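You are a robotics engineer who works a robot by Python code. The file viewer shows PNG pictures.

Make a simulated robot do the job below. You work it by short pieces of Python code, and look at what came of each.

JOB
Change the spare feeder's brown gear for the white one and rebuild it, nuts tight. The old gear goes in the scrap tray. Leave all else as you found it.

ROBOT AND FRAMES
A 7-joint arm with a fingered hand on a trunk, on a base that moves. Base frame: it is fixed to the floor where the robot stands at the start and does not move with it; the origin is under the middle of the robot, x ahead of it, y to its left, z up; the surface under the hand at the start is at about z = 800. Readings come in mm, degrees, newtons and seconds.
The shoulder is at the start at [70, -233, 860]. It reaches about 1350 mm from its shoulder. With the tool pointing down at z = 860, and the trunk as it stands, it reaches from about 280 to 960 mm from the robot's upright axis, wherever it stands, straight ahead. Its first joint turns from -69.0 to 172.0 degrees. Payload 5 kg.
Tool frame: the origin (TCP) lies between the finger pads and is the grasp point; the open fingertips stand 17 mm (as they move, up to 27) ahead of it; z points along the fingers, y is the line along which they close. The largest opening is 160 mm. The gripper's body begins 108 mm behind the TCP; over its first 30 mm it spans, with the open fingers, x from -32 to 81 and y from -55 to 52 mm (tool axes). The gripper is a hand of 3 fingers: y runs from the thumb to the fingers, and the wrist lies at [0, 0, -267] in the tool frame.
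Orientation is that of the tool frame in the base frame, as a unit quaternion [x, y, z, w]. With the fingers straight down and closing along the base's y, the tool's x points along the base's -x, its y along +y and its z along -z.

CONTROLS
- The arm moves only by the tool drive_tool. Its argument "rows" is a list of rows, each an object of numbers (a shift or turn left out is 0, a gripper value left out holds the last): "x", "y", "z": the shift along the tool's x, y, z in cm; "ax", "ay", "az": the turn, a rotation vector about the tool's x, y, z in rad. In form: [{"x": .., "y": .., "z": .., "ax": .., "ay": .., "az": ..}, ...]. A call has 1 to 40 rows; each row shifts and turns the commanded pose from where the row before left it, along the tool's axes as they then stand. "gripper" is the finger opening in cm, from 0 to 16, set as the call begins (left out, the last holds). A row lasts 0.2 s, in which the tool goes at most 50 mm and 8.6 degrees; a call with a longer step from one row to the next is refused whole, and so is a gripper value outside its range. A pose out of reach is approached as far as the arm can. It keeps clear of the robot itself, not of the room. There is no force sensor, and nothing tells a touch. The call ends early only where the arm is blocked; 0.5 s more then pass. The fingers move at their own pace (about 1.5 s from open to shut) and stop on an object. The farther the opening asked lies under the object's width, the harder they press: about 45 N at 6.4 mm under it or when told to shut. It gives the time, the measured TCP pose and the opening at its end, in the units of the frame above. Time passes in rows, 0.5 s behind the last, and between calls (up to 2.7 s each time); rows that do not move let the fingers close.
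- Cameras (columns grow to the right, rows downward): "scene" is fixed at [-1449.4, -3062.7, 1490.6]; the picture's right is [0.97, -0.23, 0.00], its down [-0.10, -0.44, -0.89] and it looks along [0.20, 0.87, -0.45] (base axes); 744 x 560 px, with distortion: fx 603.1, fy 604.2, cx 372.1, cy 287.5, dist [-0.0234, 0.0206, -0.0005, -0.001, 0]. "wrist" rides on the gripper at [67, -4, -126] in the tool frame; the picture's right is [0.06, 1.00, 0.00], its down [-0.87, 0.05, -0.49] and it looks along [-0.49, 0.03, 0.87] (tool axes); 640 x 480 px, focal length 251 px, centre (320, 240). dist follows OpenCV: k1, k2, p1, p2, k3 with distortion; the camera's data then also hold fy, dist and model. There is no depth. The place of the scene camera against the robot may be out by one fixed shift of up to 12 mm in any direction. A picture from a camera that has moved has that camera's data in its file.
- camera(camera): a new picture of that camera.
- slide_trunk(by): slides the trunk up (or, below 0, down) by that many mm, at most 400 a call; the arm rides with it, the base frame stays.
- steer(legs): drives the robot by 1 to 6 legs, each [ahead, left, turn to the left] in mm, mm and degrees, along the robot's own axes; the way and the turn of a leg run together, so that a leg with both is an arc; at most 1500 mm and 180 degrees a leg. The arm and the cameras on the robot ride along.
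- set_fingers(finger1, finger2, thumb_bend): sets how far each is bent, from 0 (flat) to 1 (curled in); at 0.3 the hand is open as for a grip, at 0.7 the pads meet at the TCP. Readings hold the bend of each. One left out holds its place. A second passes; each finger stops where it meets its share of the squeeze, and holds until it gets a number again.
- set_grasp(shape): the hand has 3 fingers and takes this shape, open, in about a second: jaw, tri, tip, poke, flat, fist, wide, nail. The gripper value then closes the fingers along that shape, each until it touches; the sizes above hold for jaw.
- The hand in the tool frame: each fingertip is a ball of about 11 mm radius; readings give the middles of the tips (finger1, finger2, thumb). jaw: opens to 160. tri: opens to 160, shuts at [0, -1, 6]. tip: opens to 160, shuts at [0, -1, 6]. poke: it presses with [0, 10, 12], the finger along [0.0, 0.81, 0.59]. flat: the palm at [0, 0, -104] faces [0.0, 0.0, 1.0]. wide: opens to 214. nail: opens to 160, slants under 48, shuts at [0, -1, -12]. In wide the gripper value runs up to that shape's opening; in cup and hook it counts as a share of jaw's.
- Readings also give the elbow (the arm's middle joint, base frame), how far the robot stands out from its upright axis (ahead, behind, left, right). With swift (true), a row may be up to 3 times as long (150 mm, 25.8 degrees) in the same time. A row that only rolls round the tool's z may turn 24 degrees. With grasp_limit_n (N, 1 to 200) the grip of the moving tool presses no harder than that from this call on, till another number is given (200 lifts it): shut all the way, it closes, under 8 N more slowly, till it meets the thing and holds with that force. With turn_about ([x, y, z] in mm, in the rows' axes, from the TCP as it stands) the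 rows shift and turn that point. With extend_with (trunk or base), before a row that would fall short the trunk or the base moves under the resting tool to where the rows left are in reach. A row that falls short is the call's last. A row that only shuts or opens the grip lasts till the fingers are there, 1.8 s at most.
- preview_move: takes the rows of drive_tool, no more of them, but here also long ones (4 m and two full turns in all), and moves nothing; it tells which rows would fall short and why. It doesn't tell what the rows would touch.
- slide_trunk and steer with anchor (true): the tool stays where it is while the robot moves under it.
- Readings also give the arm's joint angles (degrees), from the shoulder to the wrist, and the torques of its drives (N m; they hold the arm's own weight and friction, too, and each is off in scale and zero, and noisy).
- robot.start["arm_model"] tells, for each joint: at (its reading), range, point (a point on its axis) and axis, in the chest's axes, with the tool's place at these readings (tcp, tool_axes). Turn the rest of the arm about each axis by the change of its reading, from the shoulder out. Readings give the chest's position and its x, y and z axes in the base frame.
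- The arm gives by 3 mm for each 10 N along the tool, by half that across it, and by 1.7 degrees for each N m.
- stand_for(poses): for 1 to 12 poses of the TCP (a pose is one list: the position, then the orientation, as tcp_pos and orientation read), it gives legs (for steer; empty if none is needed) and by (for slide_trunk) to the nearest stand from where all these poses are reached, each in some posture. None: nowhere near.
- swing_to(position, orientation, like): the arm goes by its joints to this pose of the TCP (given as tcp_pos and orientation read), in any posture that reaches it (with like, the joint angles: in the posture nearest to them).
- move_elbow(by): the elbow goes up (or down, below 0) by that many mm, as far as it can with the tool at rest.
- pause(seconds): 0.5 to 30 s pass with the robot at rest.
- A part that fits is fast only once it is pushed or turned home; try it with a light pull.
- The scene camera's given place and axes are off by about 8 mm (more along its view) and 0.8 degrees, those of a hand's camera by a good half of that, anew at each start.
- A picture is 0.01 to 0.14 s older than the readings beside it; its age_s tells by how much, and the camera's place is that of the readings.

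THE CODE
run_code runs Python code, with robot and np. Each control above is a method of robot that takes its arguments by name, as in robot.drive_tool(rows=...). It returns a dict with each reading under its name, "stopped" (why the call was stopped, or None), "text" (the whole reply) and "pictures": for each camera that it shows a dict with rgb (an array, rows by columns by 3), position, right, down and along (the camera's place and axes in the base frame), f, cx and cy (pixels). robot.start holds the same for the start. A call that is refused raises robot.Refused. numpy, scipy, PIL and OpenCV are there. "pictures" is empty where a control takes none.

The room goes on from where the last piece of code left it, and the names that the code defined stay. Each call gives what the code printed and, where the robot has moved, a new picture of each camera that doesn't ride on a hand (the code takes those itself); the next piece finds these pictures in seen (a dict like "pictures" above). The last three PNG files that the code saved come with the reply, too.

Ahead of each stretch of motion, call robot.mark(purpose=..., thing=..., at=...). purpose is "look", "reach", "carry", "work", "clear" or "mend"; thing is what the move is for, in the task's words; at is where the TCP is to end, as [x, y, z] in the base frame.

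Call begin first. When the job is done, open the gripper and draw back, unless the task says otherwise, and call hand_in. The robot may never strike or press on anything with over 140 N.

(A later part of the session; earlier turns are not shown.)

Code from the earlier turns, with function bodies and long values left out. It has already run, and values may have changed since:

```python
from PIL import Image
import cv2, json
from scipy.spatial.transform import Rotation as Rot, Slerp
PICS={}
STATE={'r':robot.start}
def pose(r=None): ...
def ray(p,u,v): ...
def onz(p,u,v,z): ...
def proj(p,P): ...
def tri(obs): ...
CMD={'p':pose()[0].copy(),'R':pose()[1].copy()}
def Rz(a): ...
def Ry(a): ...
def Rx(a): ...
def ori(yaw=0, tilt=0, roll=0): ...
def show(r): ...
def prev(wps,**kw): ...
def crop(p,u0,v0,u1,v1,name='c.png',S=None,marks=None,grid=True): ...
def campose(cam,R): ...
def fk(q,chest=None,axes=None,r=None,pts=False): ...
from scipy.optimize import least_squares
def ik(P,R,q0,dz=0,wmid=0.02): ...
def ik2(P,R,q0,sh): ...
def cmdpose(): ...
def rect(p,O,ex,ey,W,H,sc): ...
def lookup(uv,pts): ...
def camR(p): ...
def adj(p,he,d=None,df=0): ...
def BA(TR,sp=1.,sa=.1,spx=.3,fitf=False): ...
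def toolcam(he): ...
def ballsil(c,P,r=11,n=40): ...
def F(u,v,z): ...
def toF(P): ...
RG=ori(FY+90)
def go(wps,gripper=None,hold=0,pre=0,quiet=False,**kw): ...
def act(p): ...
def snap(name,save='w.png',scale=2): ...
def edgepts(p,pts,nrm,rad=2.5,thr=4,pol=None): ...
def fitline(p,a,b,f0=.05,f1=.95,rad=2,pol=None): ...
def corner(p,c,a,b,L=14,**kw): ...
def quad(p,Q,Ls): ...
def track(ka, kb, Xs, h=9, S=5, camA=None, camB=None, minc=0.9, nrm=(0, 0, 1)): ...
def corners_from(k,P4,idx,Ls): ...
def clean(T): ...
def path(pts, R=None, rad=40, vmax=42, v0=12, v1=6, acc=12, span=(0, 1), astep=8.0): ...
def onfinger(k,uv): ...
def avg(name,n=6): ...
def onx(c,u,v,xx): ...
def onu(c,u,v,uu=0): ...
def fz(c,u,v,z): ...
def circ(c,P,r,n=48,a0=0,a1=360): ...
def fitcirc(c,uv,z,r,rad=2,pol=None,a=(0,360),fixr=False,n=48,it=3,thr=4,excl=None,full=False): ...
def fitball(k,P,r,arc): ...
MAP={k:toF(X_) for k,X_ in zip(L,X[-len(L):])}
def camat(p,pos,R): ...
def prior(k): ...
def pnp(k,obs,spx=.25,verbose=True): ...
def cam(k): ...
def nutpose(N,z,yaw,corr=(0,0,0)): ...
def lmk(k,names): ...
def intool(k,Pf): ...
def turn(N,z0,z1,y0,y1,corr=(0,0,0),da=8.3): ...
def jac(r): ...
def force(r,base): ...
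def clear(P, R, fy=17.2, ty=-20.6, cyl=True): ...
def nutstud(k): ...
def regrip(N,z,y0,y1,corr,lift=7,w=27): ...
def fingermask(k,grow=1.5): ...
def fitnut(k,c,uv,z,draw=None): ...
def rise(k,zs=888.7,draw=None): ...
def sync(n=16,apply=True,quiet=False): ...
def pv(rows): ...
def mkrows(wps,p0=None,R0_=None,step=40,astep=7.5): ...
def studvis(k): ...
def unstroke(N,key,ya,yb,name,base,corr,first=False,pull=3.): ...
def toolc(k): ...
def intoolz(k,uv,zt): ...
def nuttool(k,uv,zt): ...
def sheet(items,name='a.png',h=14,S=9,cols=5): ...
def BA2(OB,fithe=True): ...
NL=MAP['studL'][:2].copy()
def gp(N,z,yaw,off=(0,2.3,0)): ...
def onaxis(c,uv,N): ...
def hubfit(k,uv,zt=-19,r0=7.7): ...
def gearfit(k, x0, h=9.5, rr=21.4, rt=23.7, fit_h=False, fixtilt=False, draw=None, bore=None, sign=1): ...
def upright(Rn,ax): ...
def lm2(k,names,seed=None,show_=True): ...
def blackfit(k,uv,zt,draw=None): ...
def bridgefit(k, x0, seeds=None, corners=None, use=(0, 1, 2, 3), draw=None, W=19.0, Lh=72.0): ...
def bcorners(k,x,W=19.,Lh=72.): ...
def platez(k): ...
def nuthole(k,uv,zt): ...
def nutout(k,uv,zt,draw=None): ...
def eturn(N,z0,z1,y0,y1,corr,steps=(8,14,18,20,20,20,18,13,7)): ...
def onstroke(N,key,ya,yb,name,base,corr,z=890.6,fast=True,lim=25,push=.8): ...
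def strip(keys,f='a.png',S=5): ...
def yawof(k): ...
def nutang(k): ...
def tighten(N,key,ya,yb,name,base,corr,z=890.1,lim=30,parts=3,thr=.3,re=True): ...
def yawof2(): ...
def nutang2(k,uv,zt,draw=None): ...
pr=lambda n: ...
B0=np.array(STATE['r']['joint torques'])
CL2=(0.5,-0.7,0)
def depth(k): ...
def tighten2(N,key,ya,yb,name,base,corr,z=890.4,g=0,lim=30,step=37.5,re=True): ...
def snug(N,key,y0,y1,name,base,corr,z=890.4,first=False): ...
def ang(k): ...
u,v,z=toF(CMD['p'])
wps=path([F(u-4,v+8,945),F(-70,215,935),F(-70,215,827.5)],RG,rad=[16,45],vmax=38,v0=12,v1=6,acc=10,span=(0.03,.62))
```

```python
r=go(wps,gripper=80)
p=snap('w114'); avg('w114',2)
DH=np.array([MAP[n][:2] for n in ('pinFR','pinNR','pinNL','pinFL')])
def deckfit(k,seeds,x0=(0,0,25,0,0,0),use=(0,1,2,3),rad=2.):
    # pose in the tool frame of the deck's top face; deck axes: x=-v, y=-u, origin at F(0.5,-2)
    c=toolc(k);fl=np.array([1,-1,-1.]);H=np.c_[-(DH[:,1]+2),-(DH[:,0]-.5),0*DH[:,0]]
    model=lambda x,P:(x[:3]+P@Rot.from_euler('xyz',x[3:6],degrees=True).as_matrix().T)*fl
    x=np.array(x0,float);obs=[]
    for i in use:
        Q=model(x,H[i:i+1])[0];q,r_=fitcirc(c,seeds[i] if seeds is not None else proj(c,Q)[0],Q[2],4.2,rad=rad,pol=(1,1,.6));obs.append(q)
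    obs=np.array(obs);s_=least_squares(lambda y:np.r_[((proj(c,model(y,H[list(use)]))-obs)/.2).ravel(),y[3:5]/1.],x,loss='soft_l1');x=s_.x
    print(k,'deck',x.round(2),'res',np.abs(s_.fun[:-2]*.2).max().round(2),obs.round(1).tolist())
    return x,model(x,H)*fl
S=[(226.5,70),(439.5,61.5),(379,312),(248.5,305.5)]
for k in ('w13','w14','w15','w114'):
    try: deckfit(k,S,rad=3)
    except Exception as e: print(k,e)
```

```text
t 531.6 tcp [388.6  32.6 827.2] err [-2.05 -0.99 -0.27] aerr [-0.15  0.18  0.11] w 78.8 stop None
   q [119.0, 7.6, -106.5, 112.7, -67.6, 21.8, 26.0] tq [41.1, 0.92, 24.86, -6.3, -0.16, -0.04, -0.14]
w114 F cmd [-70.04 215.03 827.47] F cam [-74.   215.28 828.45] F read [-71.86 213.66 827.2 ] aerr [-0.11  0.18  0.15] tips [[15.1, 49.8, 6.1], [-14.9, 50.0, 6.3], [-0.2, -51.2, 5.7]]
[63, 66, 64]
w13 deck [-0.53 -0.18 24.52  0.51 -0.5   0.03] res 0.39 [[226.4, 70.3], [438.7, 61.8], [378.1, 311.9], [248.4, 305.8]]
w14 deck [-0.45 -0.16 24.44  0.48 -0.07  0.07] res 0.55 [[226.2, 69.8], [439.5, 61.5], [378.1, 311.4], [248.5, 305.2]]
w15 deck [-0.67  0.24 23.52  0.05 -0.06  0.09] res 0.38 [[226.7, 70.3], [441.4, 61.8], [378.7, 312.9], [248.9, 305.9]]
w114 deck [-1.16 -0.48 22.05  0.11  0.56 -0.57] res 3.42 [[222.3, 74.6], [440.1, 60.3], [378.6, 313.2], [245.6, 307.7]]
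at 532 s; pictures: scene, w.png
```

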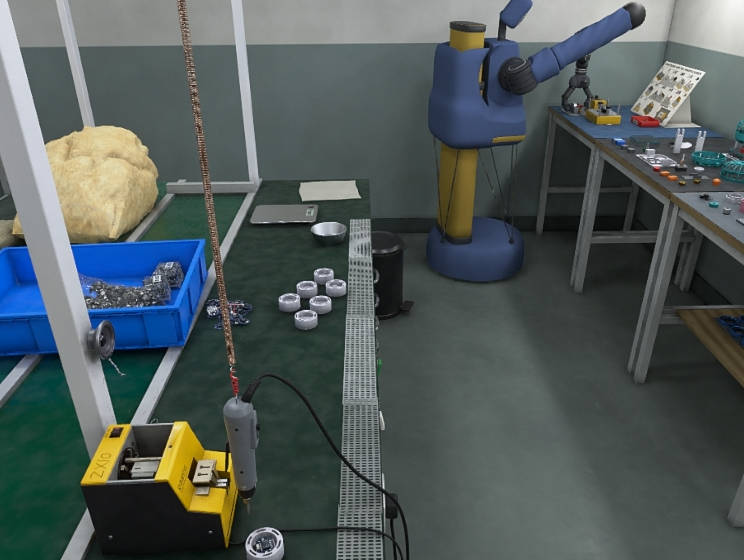

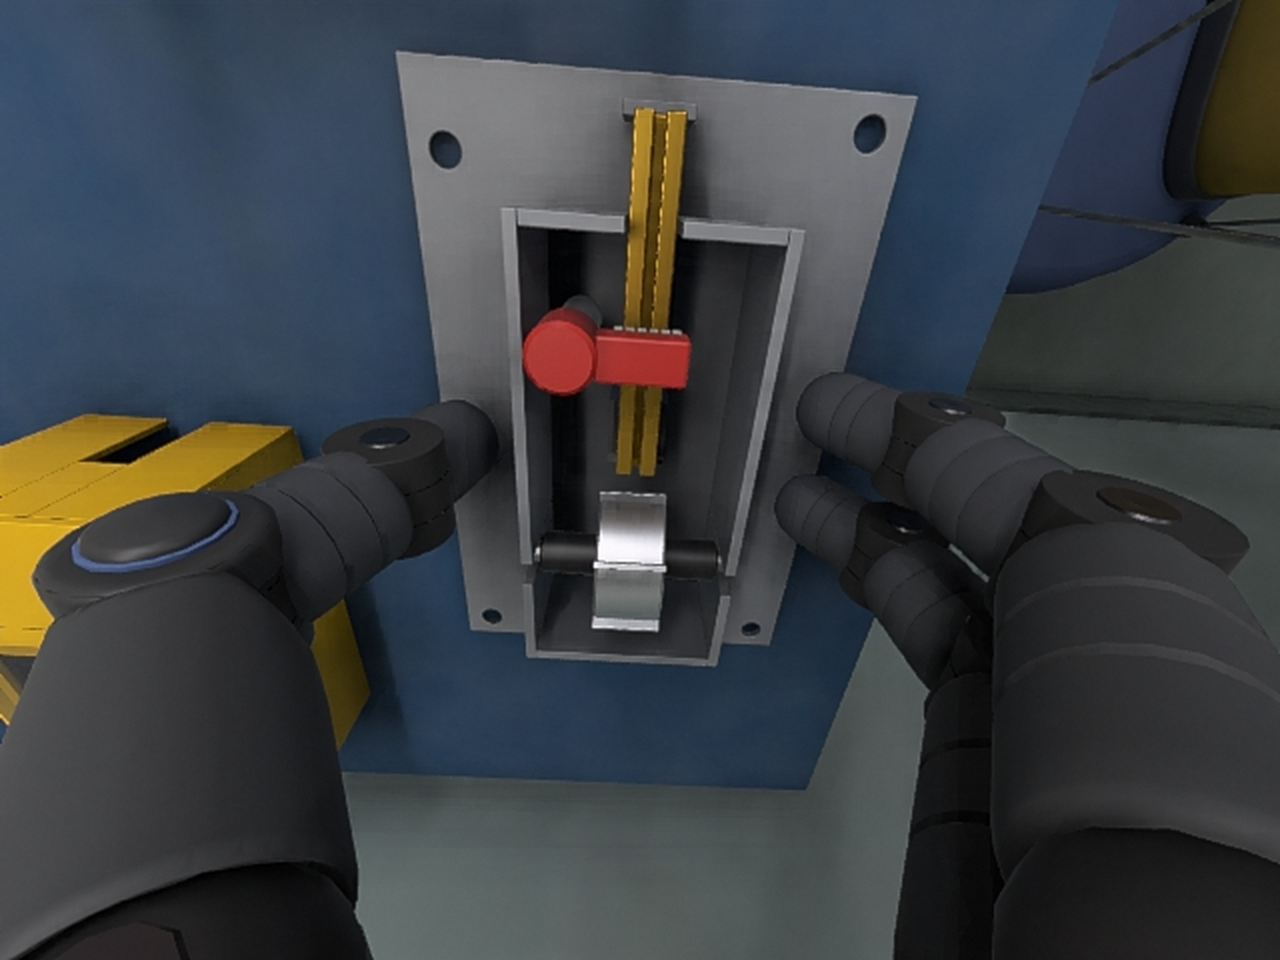

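```python
x,_=deckfit('w114',[(222.3,74.6),(435,66.3),(375,314.5),(245.6,307.7)])
d=np.array([x[0]+0.5,x[1]+0.2,x[2]-24.3]);print(d)
assert np.abs(d).max()<4.5
P=CMD['p']+RG@np.array([d[0]*.8,d[1]*.8,d[2]]);ud,vd,zd=toF(P)
r=go([(P,RG)],gripper=0,grasp_limit_n=45,hold=3)
robot.mark(purpose='carry',thing='the deck onto its four pins',at=[float(x) for x in F(.5,-2,919)])
r=go([(F(ud,vd,zd+6),RG,6),(F(ud,vd,zd+24),RG,9)])
p=snap('w115'); avg('w115',2)
xd,Hd=deckfit('w115',S,rad=3)
```

```text
w114 deck [-2.54 -2.25 23.81  0.27 -0.27  0.14] res 0.42 [[222.3, 74.6], [434.5, 66.6], [375.0, 314.3], [245.6, 307.7]]
[-2.04 -2.05 -0.49]
t 532.9 tcp [391.1  34.3 827.5] err [-1.43 -0.54 -0.47] aerr [-0.15  0.18  0.11] w 54.1 stop None
   q [119.0, 7.5, -106.5, 112.2, -67.7, 21.9, 25.7] tq [41.71, 0.96, 24.75, -6.16, -0.19, -0.19, -0.16]
t 533.9 tcp [392.2  33.9 850. ] err [-0.33 -0.94 -1.97] aerr [-0.07  0.09  0.11] w 52.2 stop None
   q [120.4, 8.0, -105.3, 111.9, -68.7, 23.8, 25.2] tq [41.85, 1.65, 27.19, -8.34, -0.24, -0.01, -0.12]
w115 F cmd [-68.44 216.63 851.97] F cam [-70.93 215.93 852.13] F read [-68.58 215.64 850.  ] aerr [-0.13  0.15  0.09] tips [[15.5, 37.5, 5.7], [-15.4, 37.0, 5.8], [0.0, -35.5, 3.8]]
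[70, 69, 66]
w115 deck [-0.6   0.53 24.09  0.77 -0.55  0.11] res 0.49 [[227.8, 70.2], [440.5, 62.3], [379.0, 312.3], [248.9, 306.6]]
at 534 s; pictures: scene, w.png
```

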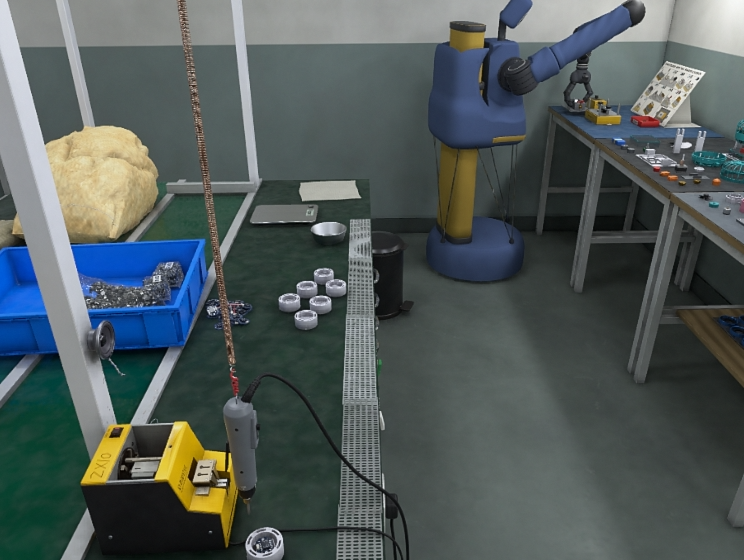

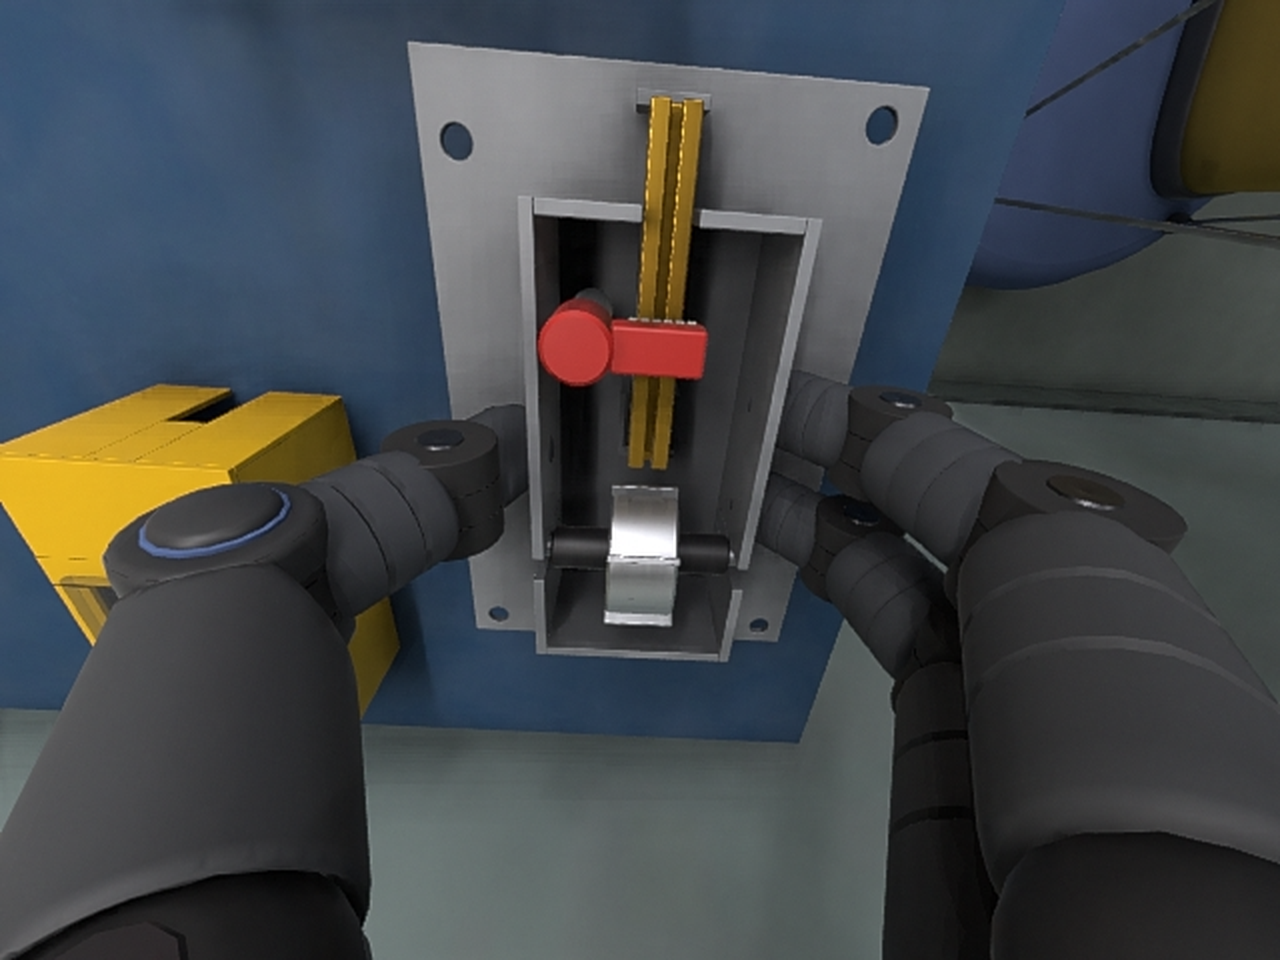

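```python
RD=ori(78.75)
wps=path([F(ud,vd,954),F(1.5,-2.8,954),F(1.5,-2.8,934)],RD,rad=[35,16],vmax=30,v0=10,v1=4,acc=7)
print([toF(w[0]).round(0).tolist() for w in wps])
r=go(wps,hold=1)
p=snap('w116'); avg('w116',3)
sheet([('w116','h',q) for q in S],'a.png',cols=4,S=11)
```

```text
[[-68.0, 217.0, 862.0], [-68.0, 217.0, 878.0], [-68.0, 217.0, 901.0], [-68.0, 216.0, 929.0], [-63.0, 200.0, 951.0], [-55.0, 173.0, 954.0], [-46.0, 146.0, 954.0], [-37.0, 118.0, 954.0], [-28.0, 91.0, 954.0], [-20.0, 64.0, 954.0], [-11.0, 37.0, 954.0], [-4.0, 14.0, 954.0], [1.0, -1.0, 948.0], [1.0, -3.0, 938.0], [1.0, -3.0, 934.0]]
t 537.4 tcp [ 418.  -193.7  933.8] err [-0.08  0.37 -0.17] aerr [0.09 0.07 0.13] w 52.2 stop None
   q [132.3, 29.5, -113.8, 120.0, -70.6, 30.5, 8.9] tq [38.27, -6.55, 25.76, -9.51, -0.12, -0.13, -0.14]
w116 F cmd [  1.46  -2.84 933.97] F cam [  0.13  -3.24 934.77] F read [  1.31  -2.49 933.8 ] aerr [-0.02  0.03  0.14] tips [[15.5, 37.5, 5.7], [-15.4, 37.0, 5.8], [0.0, -35.5, 3.8]]
[80, 75, 76, 78]
at 537 s; pictures: scene, w.png, a.png
```

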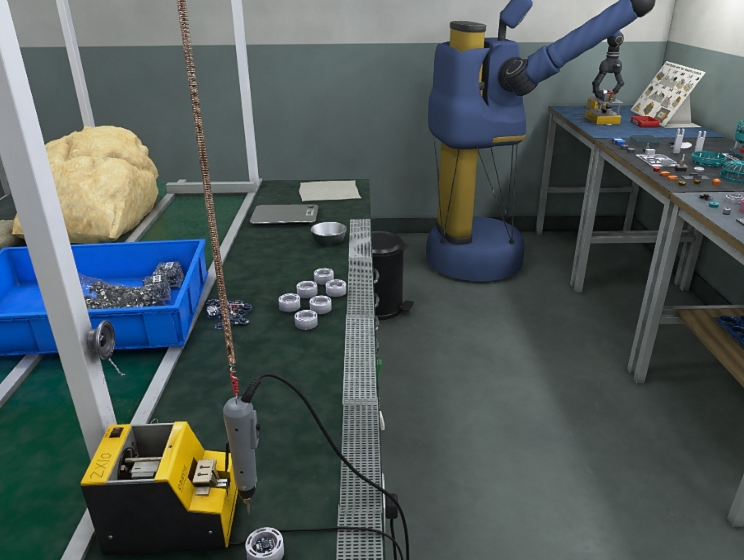

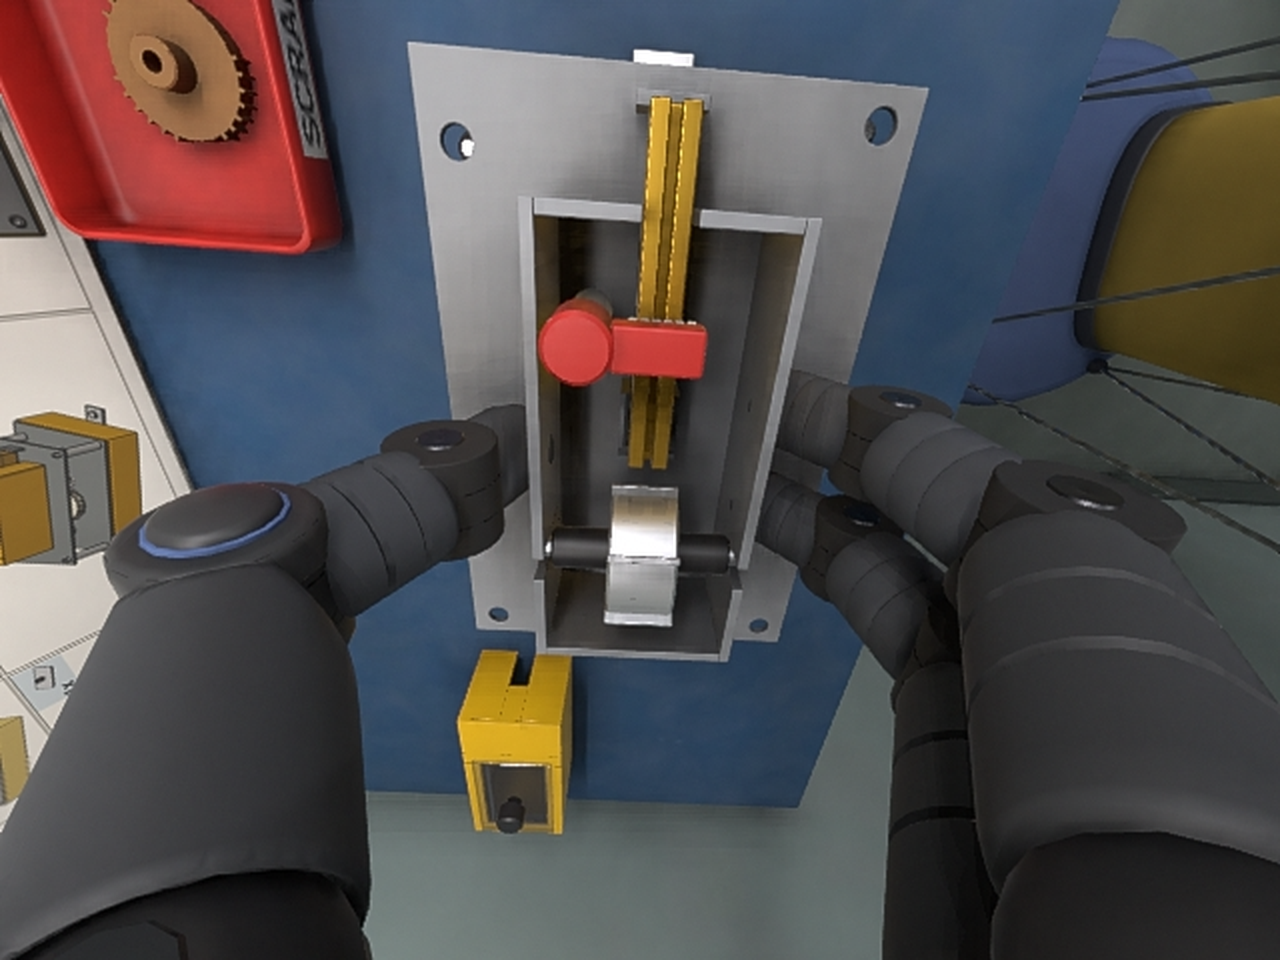

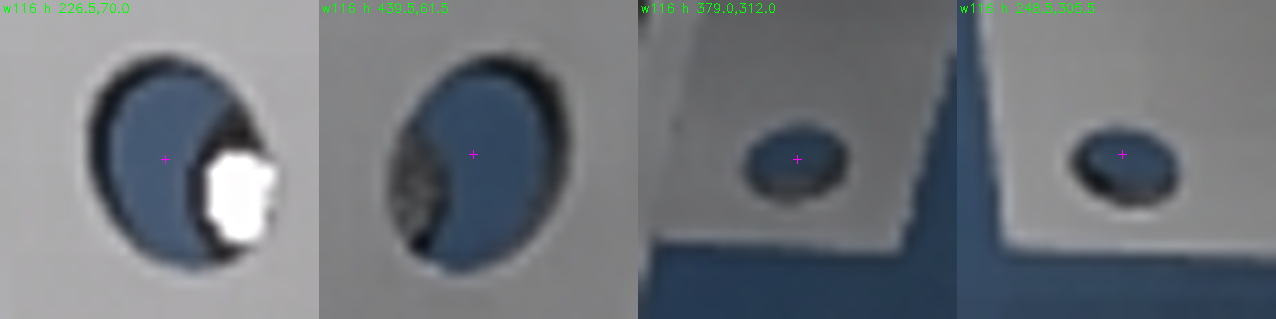

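```python
xd,Hd=deckfit('w116',[(227.8,70.2),(440.5,62.3),(379.0,312.3),(248.9,306.6)],use=(0,1,2,3),rad=1.5)
xd,Hd=deckfit('w115',[(227.8,70.2),(440.5,62.3),(379.0,312.3),(248.9,306.6)],rad=1.5)
print(Hd)
for zt in (33,34,35): print(zt,intoolz('w116',(233.3,73.2),zt),intoolz('w116',(431.8,64.3),zt+.8))
# tab corners against an earlier picture with a solved pose
c=cam('w92');T=[fz(c,*corner(PICS['w92'],a,b,d,L=12,rad=2),803.5) for a,b,d in (((314.8,1.3),(352,4),(314,32)),((352,4),(314.8,1.3),(350,35)))] if False else None
c=cam('w84');T=[fz(c,*corner(PICS['w84'],a,b,d,L=14,rad=2),803.5) for a,b,d in (((315.8,39),(351,41),(314.5,72)),((351,41),(315.8,39),(348,75)))];print(T)
Q=[corner(PICS['w116'],a,b,d,L=L_,rad=2) for a,b,d,L_ in (((317,25),(346.5,27),(316.7,31),6),((346.5,27),(317,25),(346,33),6))];print(Q)
pnp('w116',[(T[0],Q[0]),(T[1],Q[1]),(MAP['pinFR'],np.array([233.3,73.2])),(MAP['pinNR'],np.array([431.8,64.3]))],spx=.4)
for n,h_ in zip(('pinFR','pinNR','pinNL','pinFL'),Hd): print(n,intool('w116',MAP[n])-h_)
```

```text
w116 deck [-0.7   0.51 24.13  0.82 -0.67  0.1 ] res 0.39 [[227.8, 70.5], [440.1, 62.6], [378.9, 312.5], [248.9, 306.8]]
w115 deck [-0.6   0.53 24.09  0.77 -0.55  0.11] res 0.49 [[227.8, 70.2], [440.5, 62.3], [379.0, 312.3], [248.9, 306.6]]
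[[ 69.85 -49.22  24.1 ]
 [ 79.45  50.89  25.54]
 [-80.95  49.92  23.99]
 [-80.43 -49.91  22.65]]
33 [ 69.33 -49.38  33.  ] [79.38 49.98 33.8 ]
34 [ 69.39 -49.67  34.  ] [79.5  50.34 34.8 ]
35 [ 69.44 -49.97  35.  ] [79.62 50.69 35.8 ]
[array([  12.34, -113.67,  803.5 ]), array([ -10.99, -113.68,  803.5 ])]
[array([316.48,  24.43]), array([346.41,  26.47])]
w116 pnp F [  0.61  -2.86 934.89] true-cmd [-0.85 -0.02  0.92] ang [-0.05 -0.03  0.06] d [-0.11  0.03  0.6  -0.09 -0.08 -0.08] res px 0.71
pinFR [-0.31 -0.43 10.11]
pinNR [-0.27 -0.42  8.99]
pinNL [-0.28 -0.38  9.94]
pinFL [-0.31 -0.39 11.37]
at 537 s; pictures: none, as the robot has not moved
```

```python
u,v=1.85,-2.55
B0=np.array(STATE['r']['joint torques'])
r=go([(F(u,v,929),RD,2.5),(F(u,v,918.2),RD,2.2)])
print(force(r,B0))
p=snap('w117'); avg('w117',3)
sheet([(k,'h',q) for k in ('w117','w12') for q in S],'a.png',cols=4,S=11)
```

```text
t 538.9 tcp [ 417.6 -194.5  919.1] err [-0.93 -0.65  0.93] aerr [-0.13  0.34 -0.19] w 52.2 stop None
   q [131.0, 29.5, -114.0, 120.4, -70.2, 29.2, 9.3] tq [36.25, -7.1, 22.38, -7.68, -0.15, 0.17, -0.16]
[-1.02 -0.41 -6.  ]
w117 F cmd [  1.86  -2.54 918.17] F cam [  1.12  -3.01 919.61] F read [  1.08  -3.35 919.1 ] aerr [-0.05  0.28  0.01] tips [[15.5, 37.5, 5.7], [-15.4, 37.0, 5.8], [0.0, -35.5, 3.8]]
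[82, 73, 78, 77]
at 539 s; pictures: scene, w.png, a.png
```

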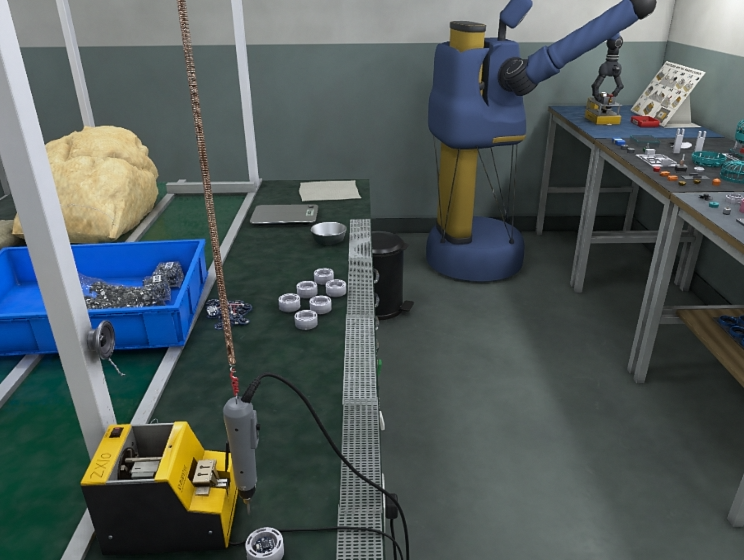

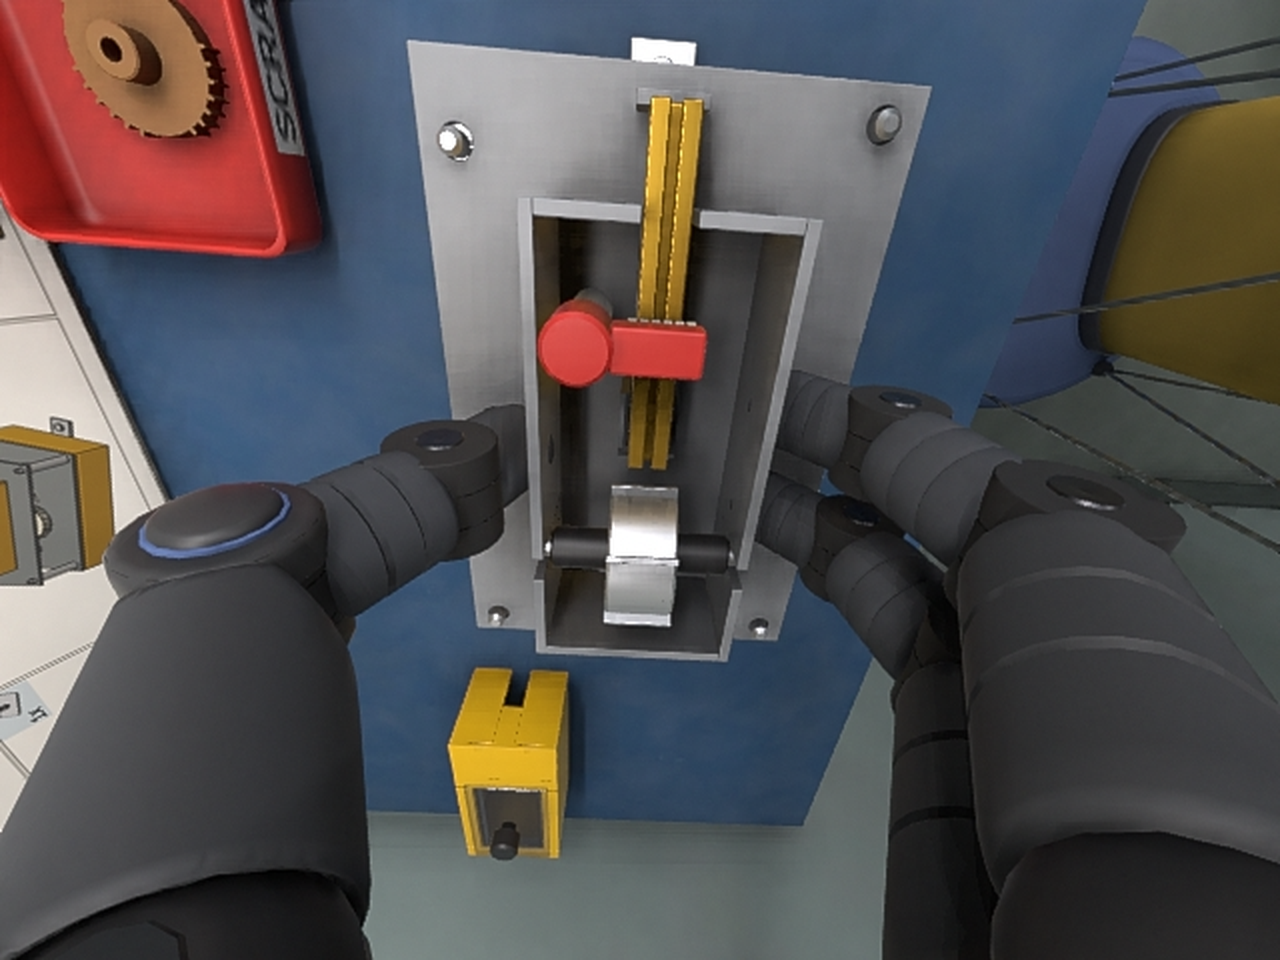

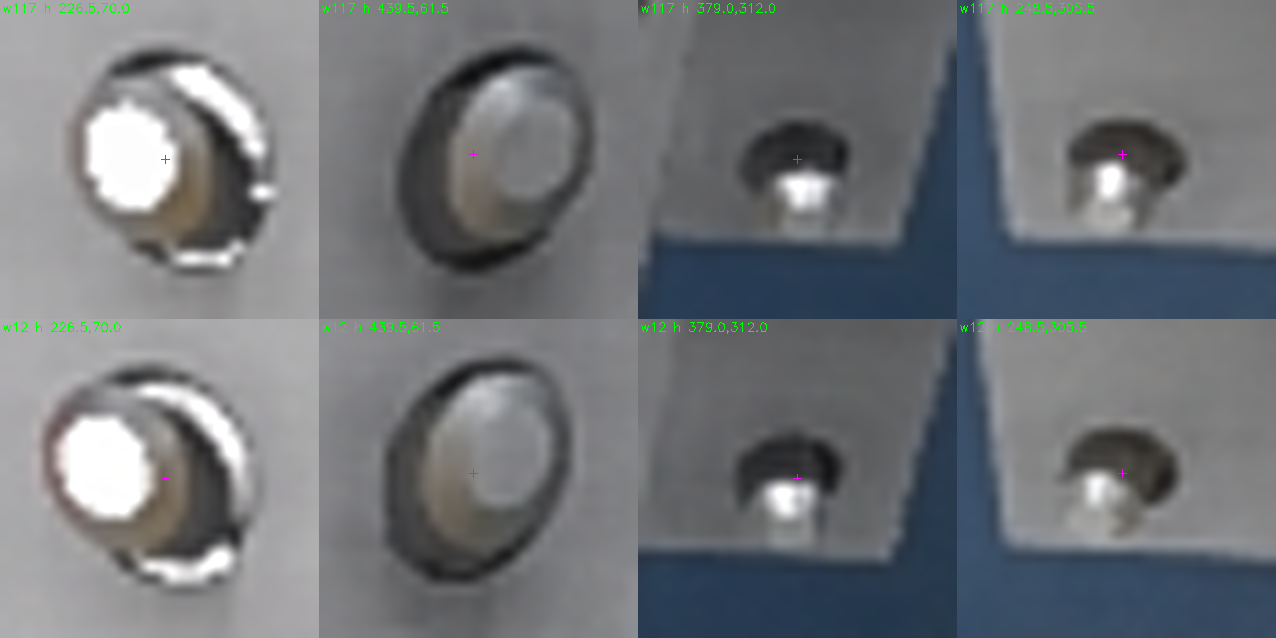

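```python
robot.mark(purpose='clear',thing='the deck',at=[float(x) for x in F(u,v,975)])
r=go([(F(u,v,919),RD)],gripper=86,hold=1)
p=snap('w118',save='b.png'); avg('w118',3)
robot.mark(purpose='reach',thing='the yellow cover',at=[float(x) for x in F(70,285,843)])
wps=path([F(u,v,988),F(70.5,285,960),F(70.5,285,843)],RG,rad=[26,50],vmax=42,v0=10,v1=6,acc=11)
print([toF(w[0]).round(0).tolist() for w in wps])
```

```text
t 540.3 tcp [ 418.9 -195.3  918.1] err [ 0.37 -1.45 -0.87] aerr [-0.15  0.18 -0.03] w 85.5 stop None
   q [131.0, 29.4, -114.0, 120.3, -70.3, 29.0, 9.2] tq [37.59, -7.16, 22.47, -8.21, -0.07, -0.01, -0.2]
w118 F cmd [  1.86  -2.54 918.97] F cam [  2.24  -3.46 919.04] F read [  2.51  -3.88 918.1 ] aerr [-0.03  0.18  0.09] tips [[14.7, 54.5, 6.1], [-15.3, 53.9, 6.2], [-0.2, -53.5, 5.1]]
[79, 75, 69, 73]
[[2.0, -3.0, 928.0], [2.0, -3.0, 948.0], [3.0, 1.0, 977.0], [11.0, 36.0, 984.0], [20.0, 74.0, 981.0], [29.0, 112.0, 977.0], [38.0, 149.0, 973.0], [47.0, 187.0, 970.0], [56.0, 225.0, 966.0], [65.0, 262.0, 957.0], [70.0, 283.0, 927.0], [70.0, 285.0, 890.0], [70.0, 285.0, 864.0], [70.0, 285.0, 849.0], [70.0, 285.0, 843.0]]
at 540 s; pictures: scene, b.png
```

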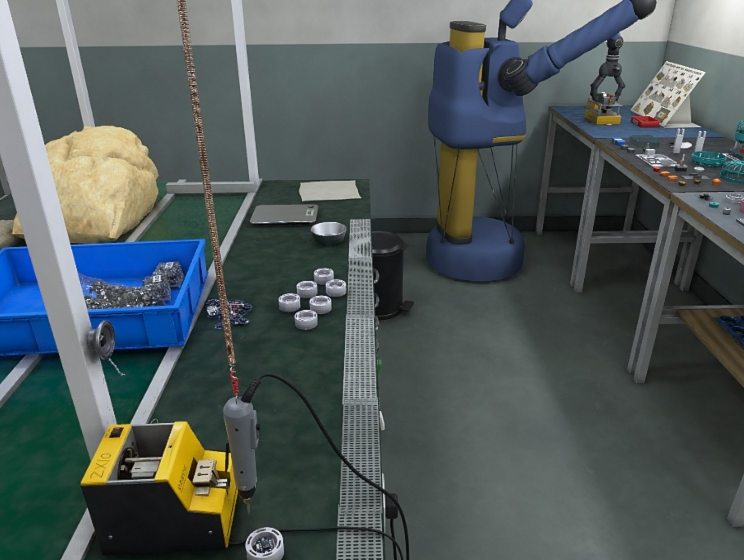

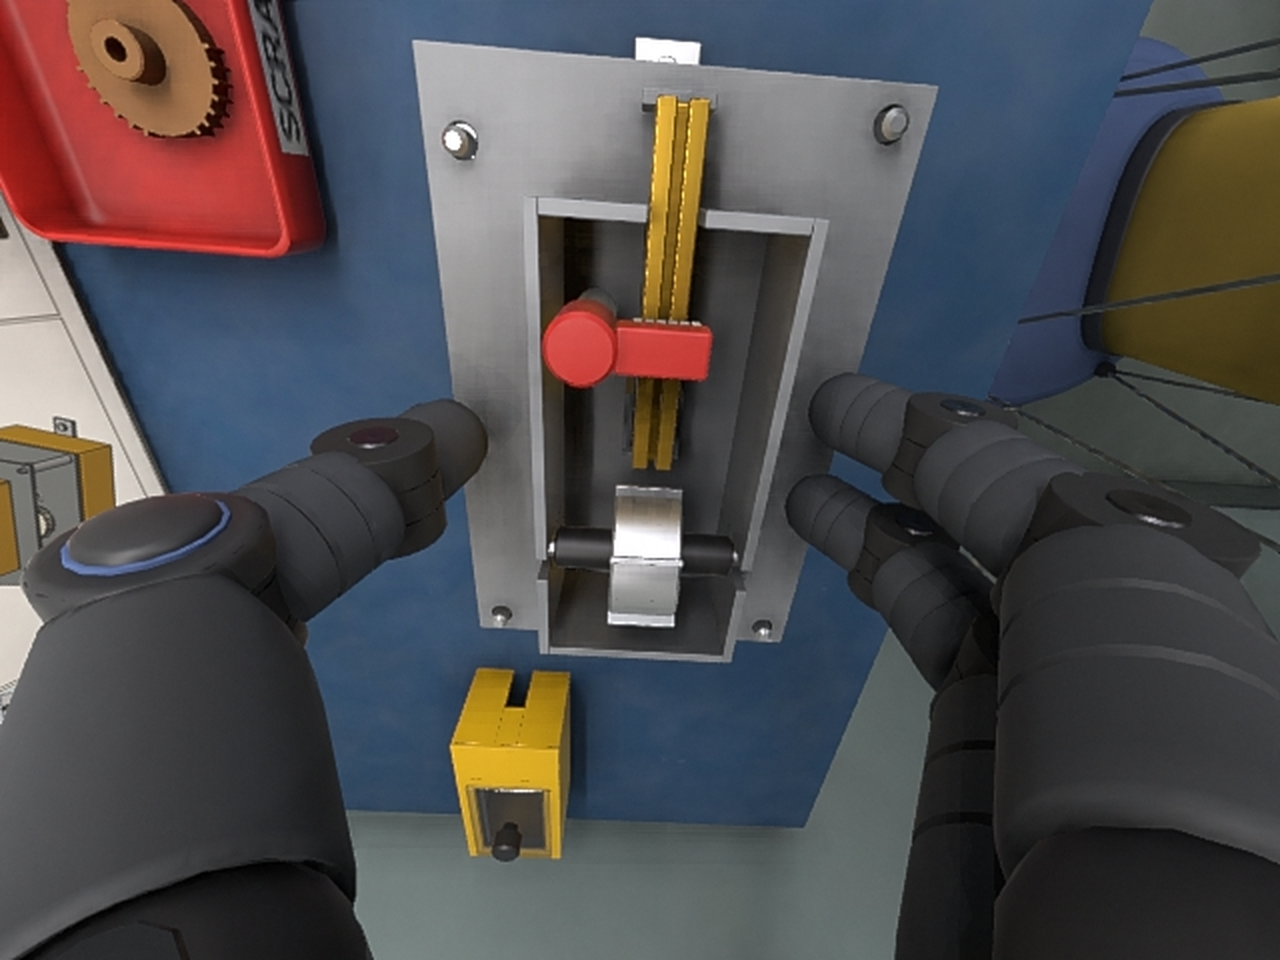

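```python
r=go(wps)
p=snap('w119'); avg('w119',3)
Image.fromarray(np.hstack([cv2.resize(PICS[k]['rgb'][70:350,220:440],None,fx=3,fy=3,interpolation=cv2.INTER_CUBIC) for k in ('w119','w9')])).save('a.png')
```

```text
t 543.8 tcp [542.2  75.4 842.7] err [-0.01  0.75 -0.28] aerr [-0.15  0.18  0.02] w 85.5 stop None
   q [120.4, -0.1, -115.7, 88.9, -65.0, 30.8, 9.8] tq [46.87, 4.05, 23.43, -9.58, -0.05, -0.13, -0.12]
w119 F cmd [ 70.53 285.   842.98] F cam [ 68.57 286.02 843.98] F read [ 70.38 285.73 842.7 ] aerr [-0.08  0.15  0.07] tips [[14.7, 54.5, 6.1], [-15.3, 53.9, 6.2], [-0.2, -53.5, 5.1]]
[64, 67, 70, 66]
at 544 s; pictures: scene, w.png, a.png
```

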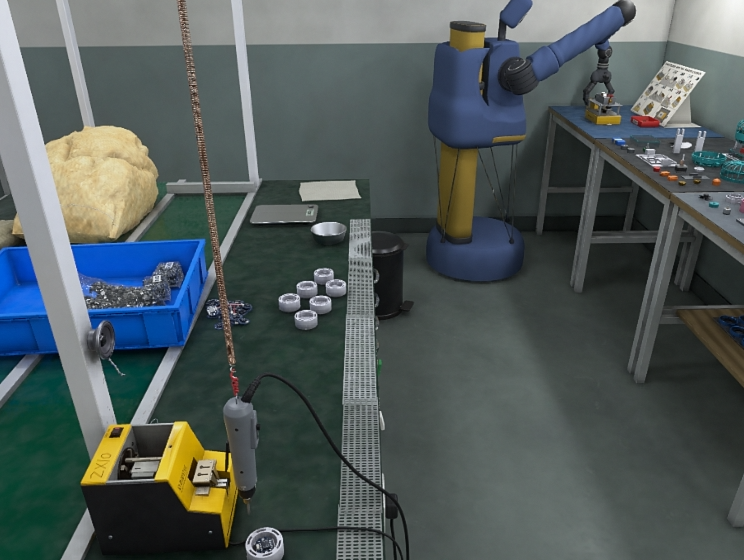

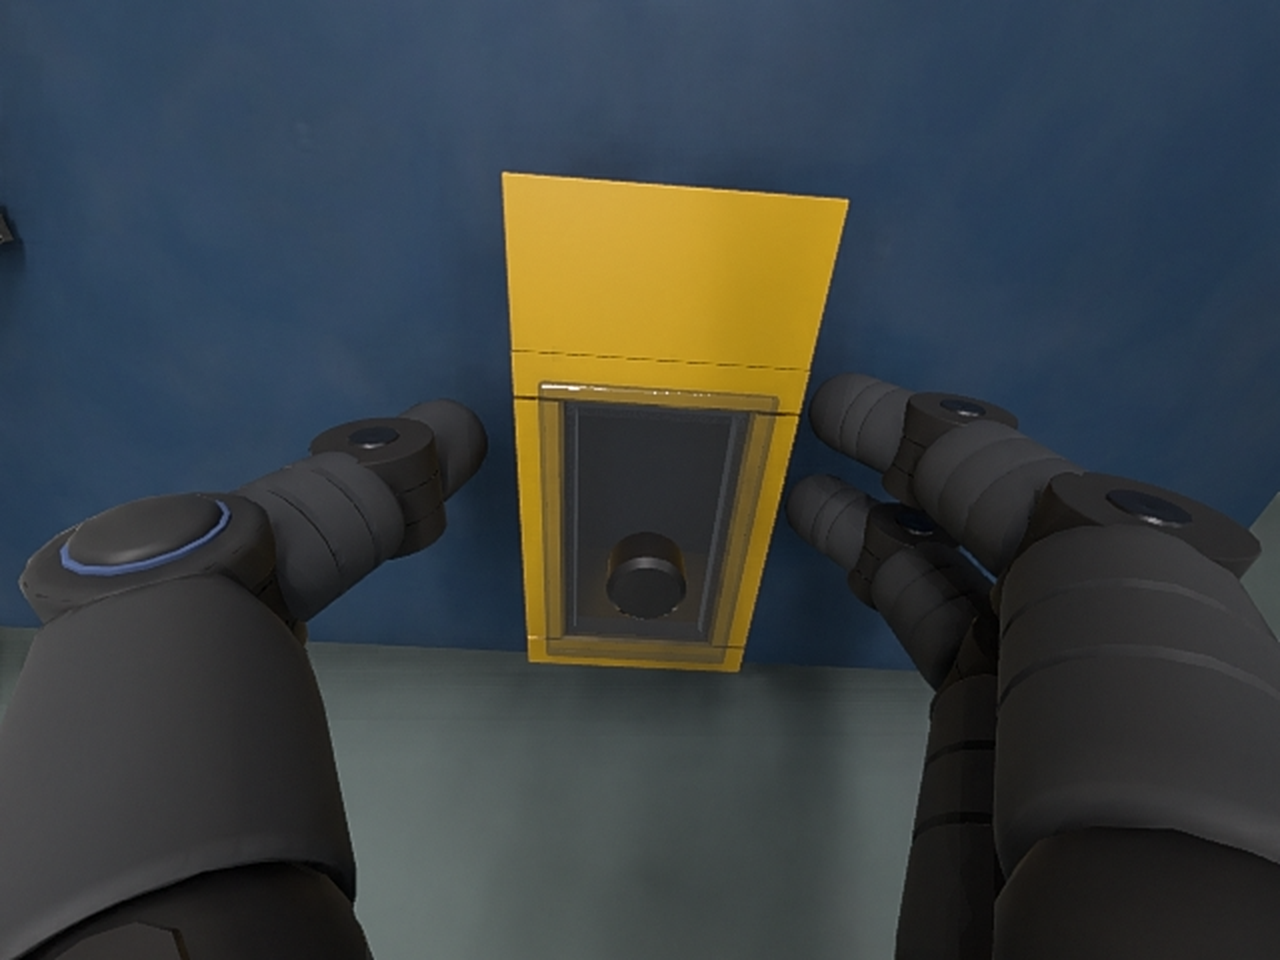

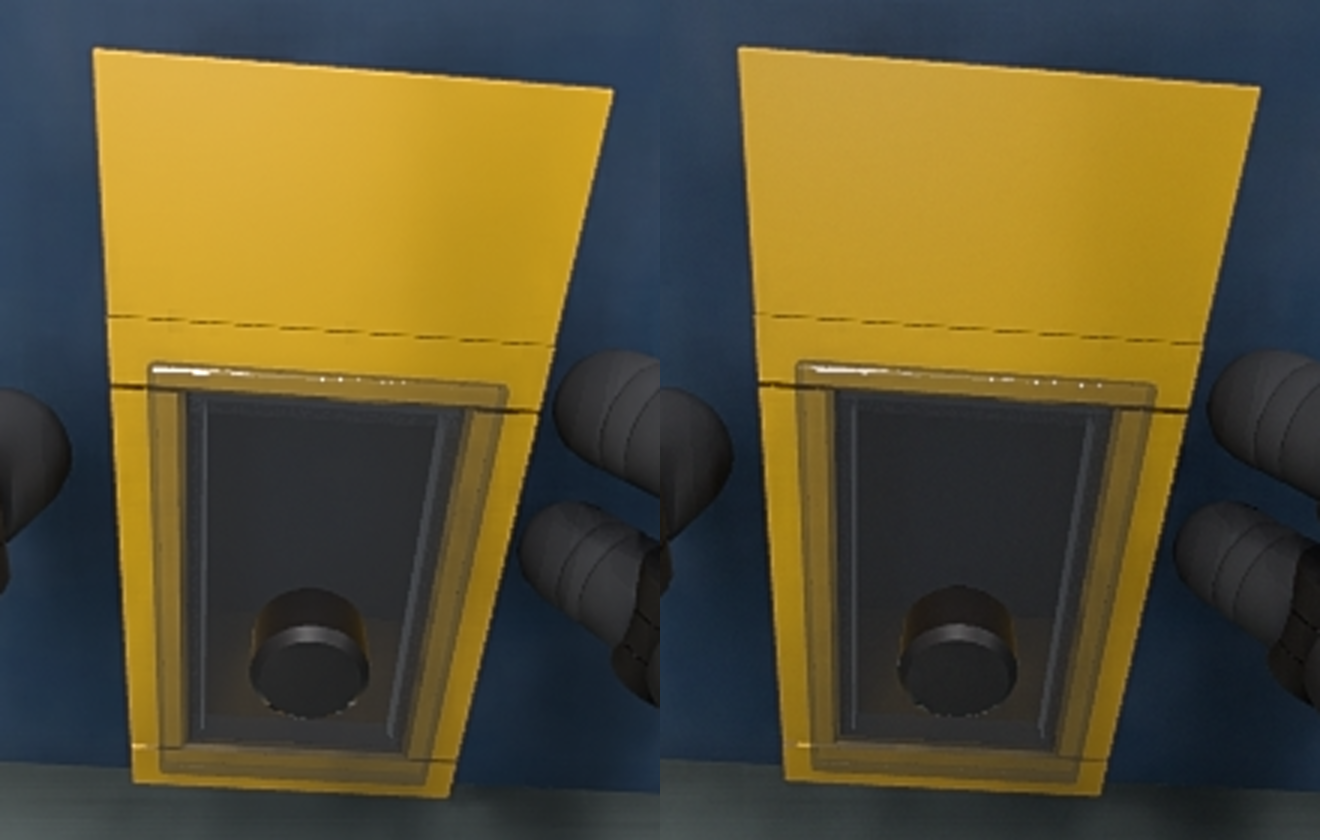

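```python
uc,vc=69.1,285.0
r=go([(F(uc,vc,842.6),RG)],gripper=0,grasp_limit_n=25,hold=3)
robot.mark(purpose='carry',thing='the yellow cover with its lid onto the deck',at=[float(x) for x in F(.5,-2,938)])
r=go([(F(uc,vc,849),RG,6.5),(F(uc,vc,867),RG,9)])
p=snap('w120'); avg('w120',3)
def ccorners(k,seed):
    Q=np.array(seed,float)
    for _ in range(2): Q=np.array([corner(PICS[k],Q[i],Q[i-1],Q[(i+1)%4],L=L_,rad=3) for i,L_ in zip(range(4),(70,70,45,45))])
    return Q
CS=[(246.3,85.6),(419.8,98.6),(366.8,335),(261.3,330)]
CQ={}
for k in ('w5','w6','w7','w8','w9','w119','w120'):
    try:
        CQ[k]=ccorners(k,np.array(CS)+([4.7,0] if k=='w119' else 0));print(k,CQ[k].round(2).tolist())
    except Exception as e: print(k,e)
```

```text
t 545.1 tcp [540.8  75.1 843.2] err [-0.04  0.17  0.62] aerr [-0.15  0.18  0.02] w 59.0 stop None
   q [120.4, 0.0, -115.6, 89.2, -65.0, 30.6, 9.9] tq [45.78, 3.5, 23.13, -9.08, -0.05, -0.3, -0.11]
t 546.1 tcp [541.4  75.2 867.9] err [0.56 0.27 0.92] aerr [-0.07  0.09 -0.05] w 57.2 stop None
   q [121.9, 0.0, -114.8, 88.6, -66.2, 32.3, 9.2] tq [46.41, 4.2, 23.5, -10.05, -0.19, 0.05, -0.12]
w120 F cmd [ 69.13 285.   866.98] F cam [ 68.25 285.68 867.31] F read [ 69.63 285.38 867.9 ] aerr [-0.07  0.11  0.04] tips [[14.9, 39.9, 6.4], [-15.1, 40.8, 6.4], [0.2, -39.7, 4.5]]
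[70, 67, 74, 70]
w5 [[245.01, 86.29], [419.68, 99.7], [366.26, 336.19], [260.85, 331.15]]
w6 [[244.83, 85.18], [420.17, 98.76], [366.25, 336.03], [260.82, 330.75]]
w7 [[244.73, 85.22], [420.34, 98.73], [366.22, 336.04], [260.81, 330.64]]
w8 [[244.84, 84.88], [420.56, 98.46], [366.36, 335.98], [260.89, 330.93]]
w9 [[245.46, 84.97], [419.92, 98.49], [366.14, 334.94], [261.19, 329.63]]
w119 [[250.39, 85.63], [424.32, 99.22], [368.95, 335.56], [263.87, 330.38]]
w120 [[246.9, 88.66], [422.34, 102.27], [367.17, 337.81], [262.02, 333.05]]
at 546 s; pictures: scene, w.png
```

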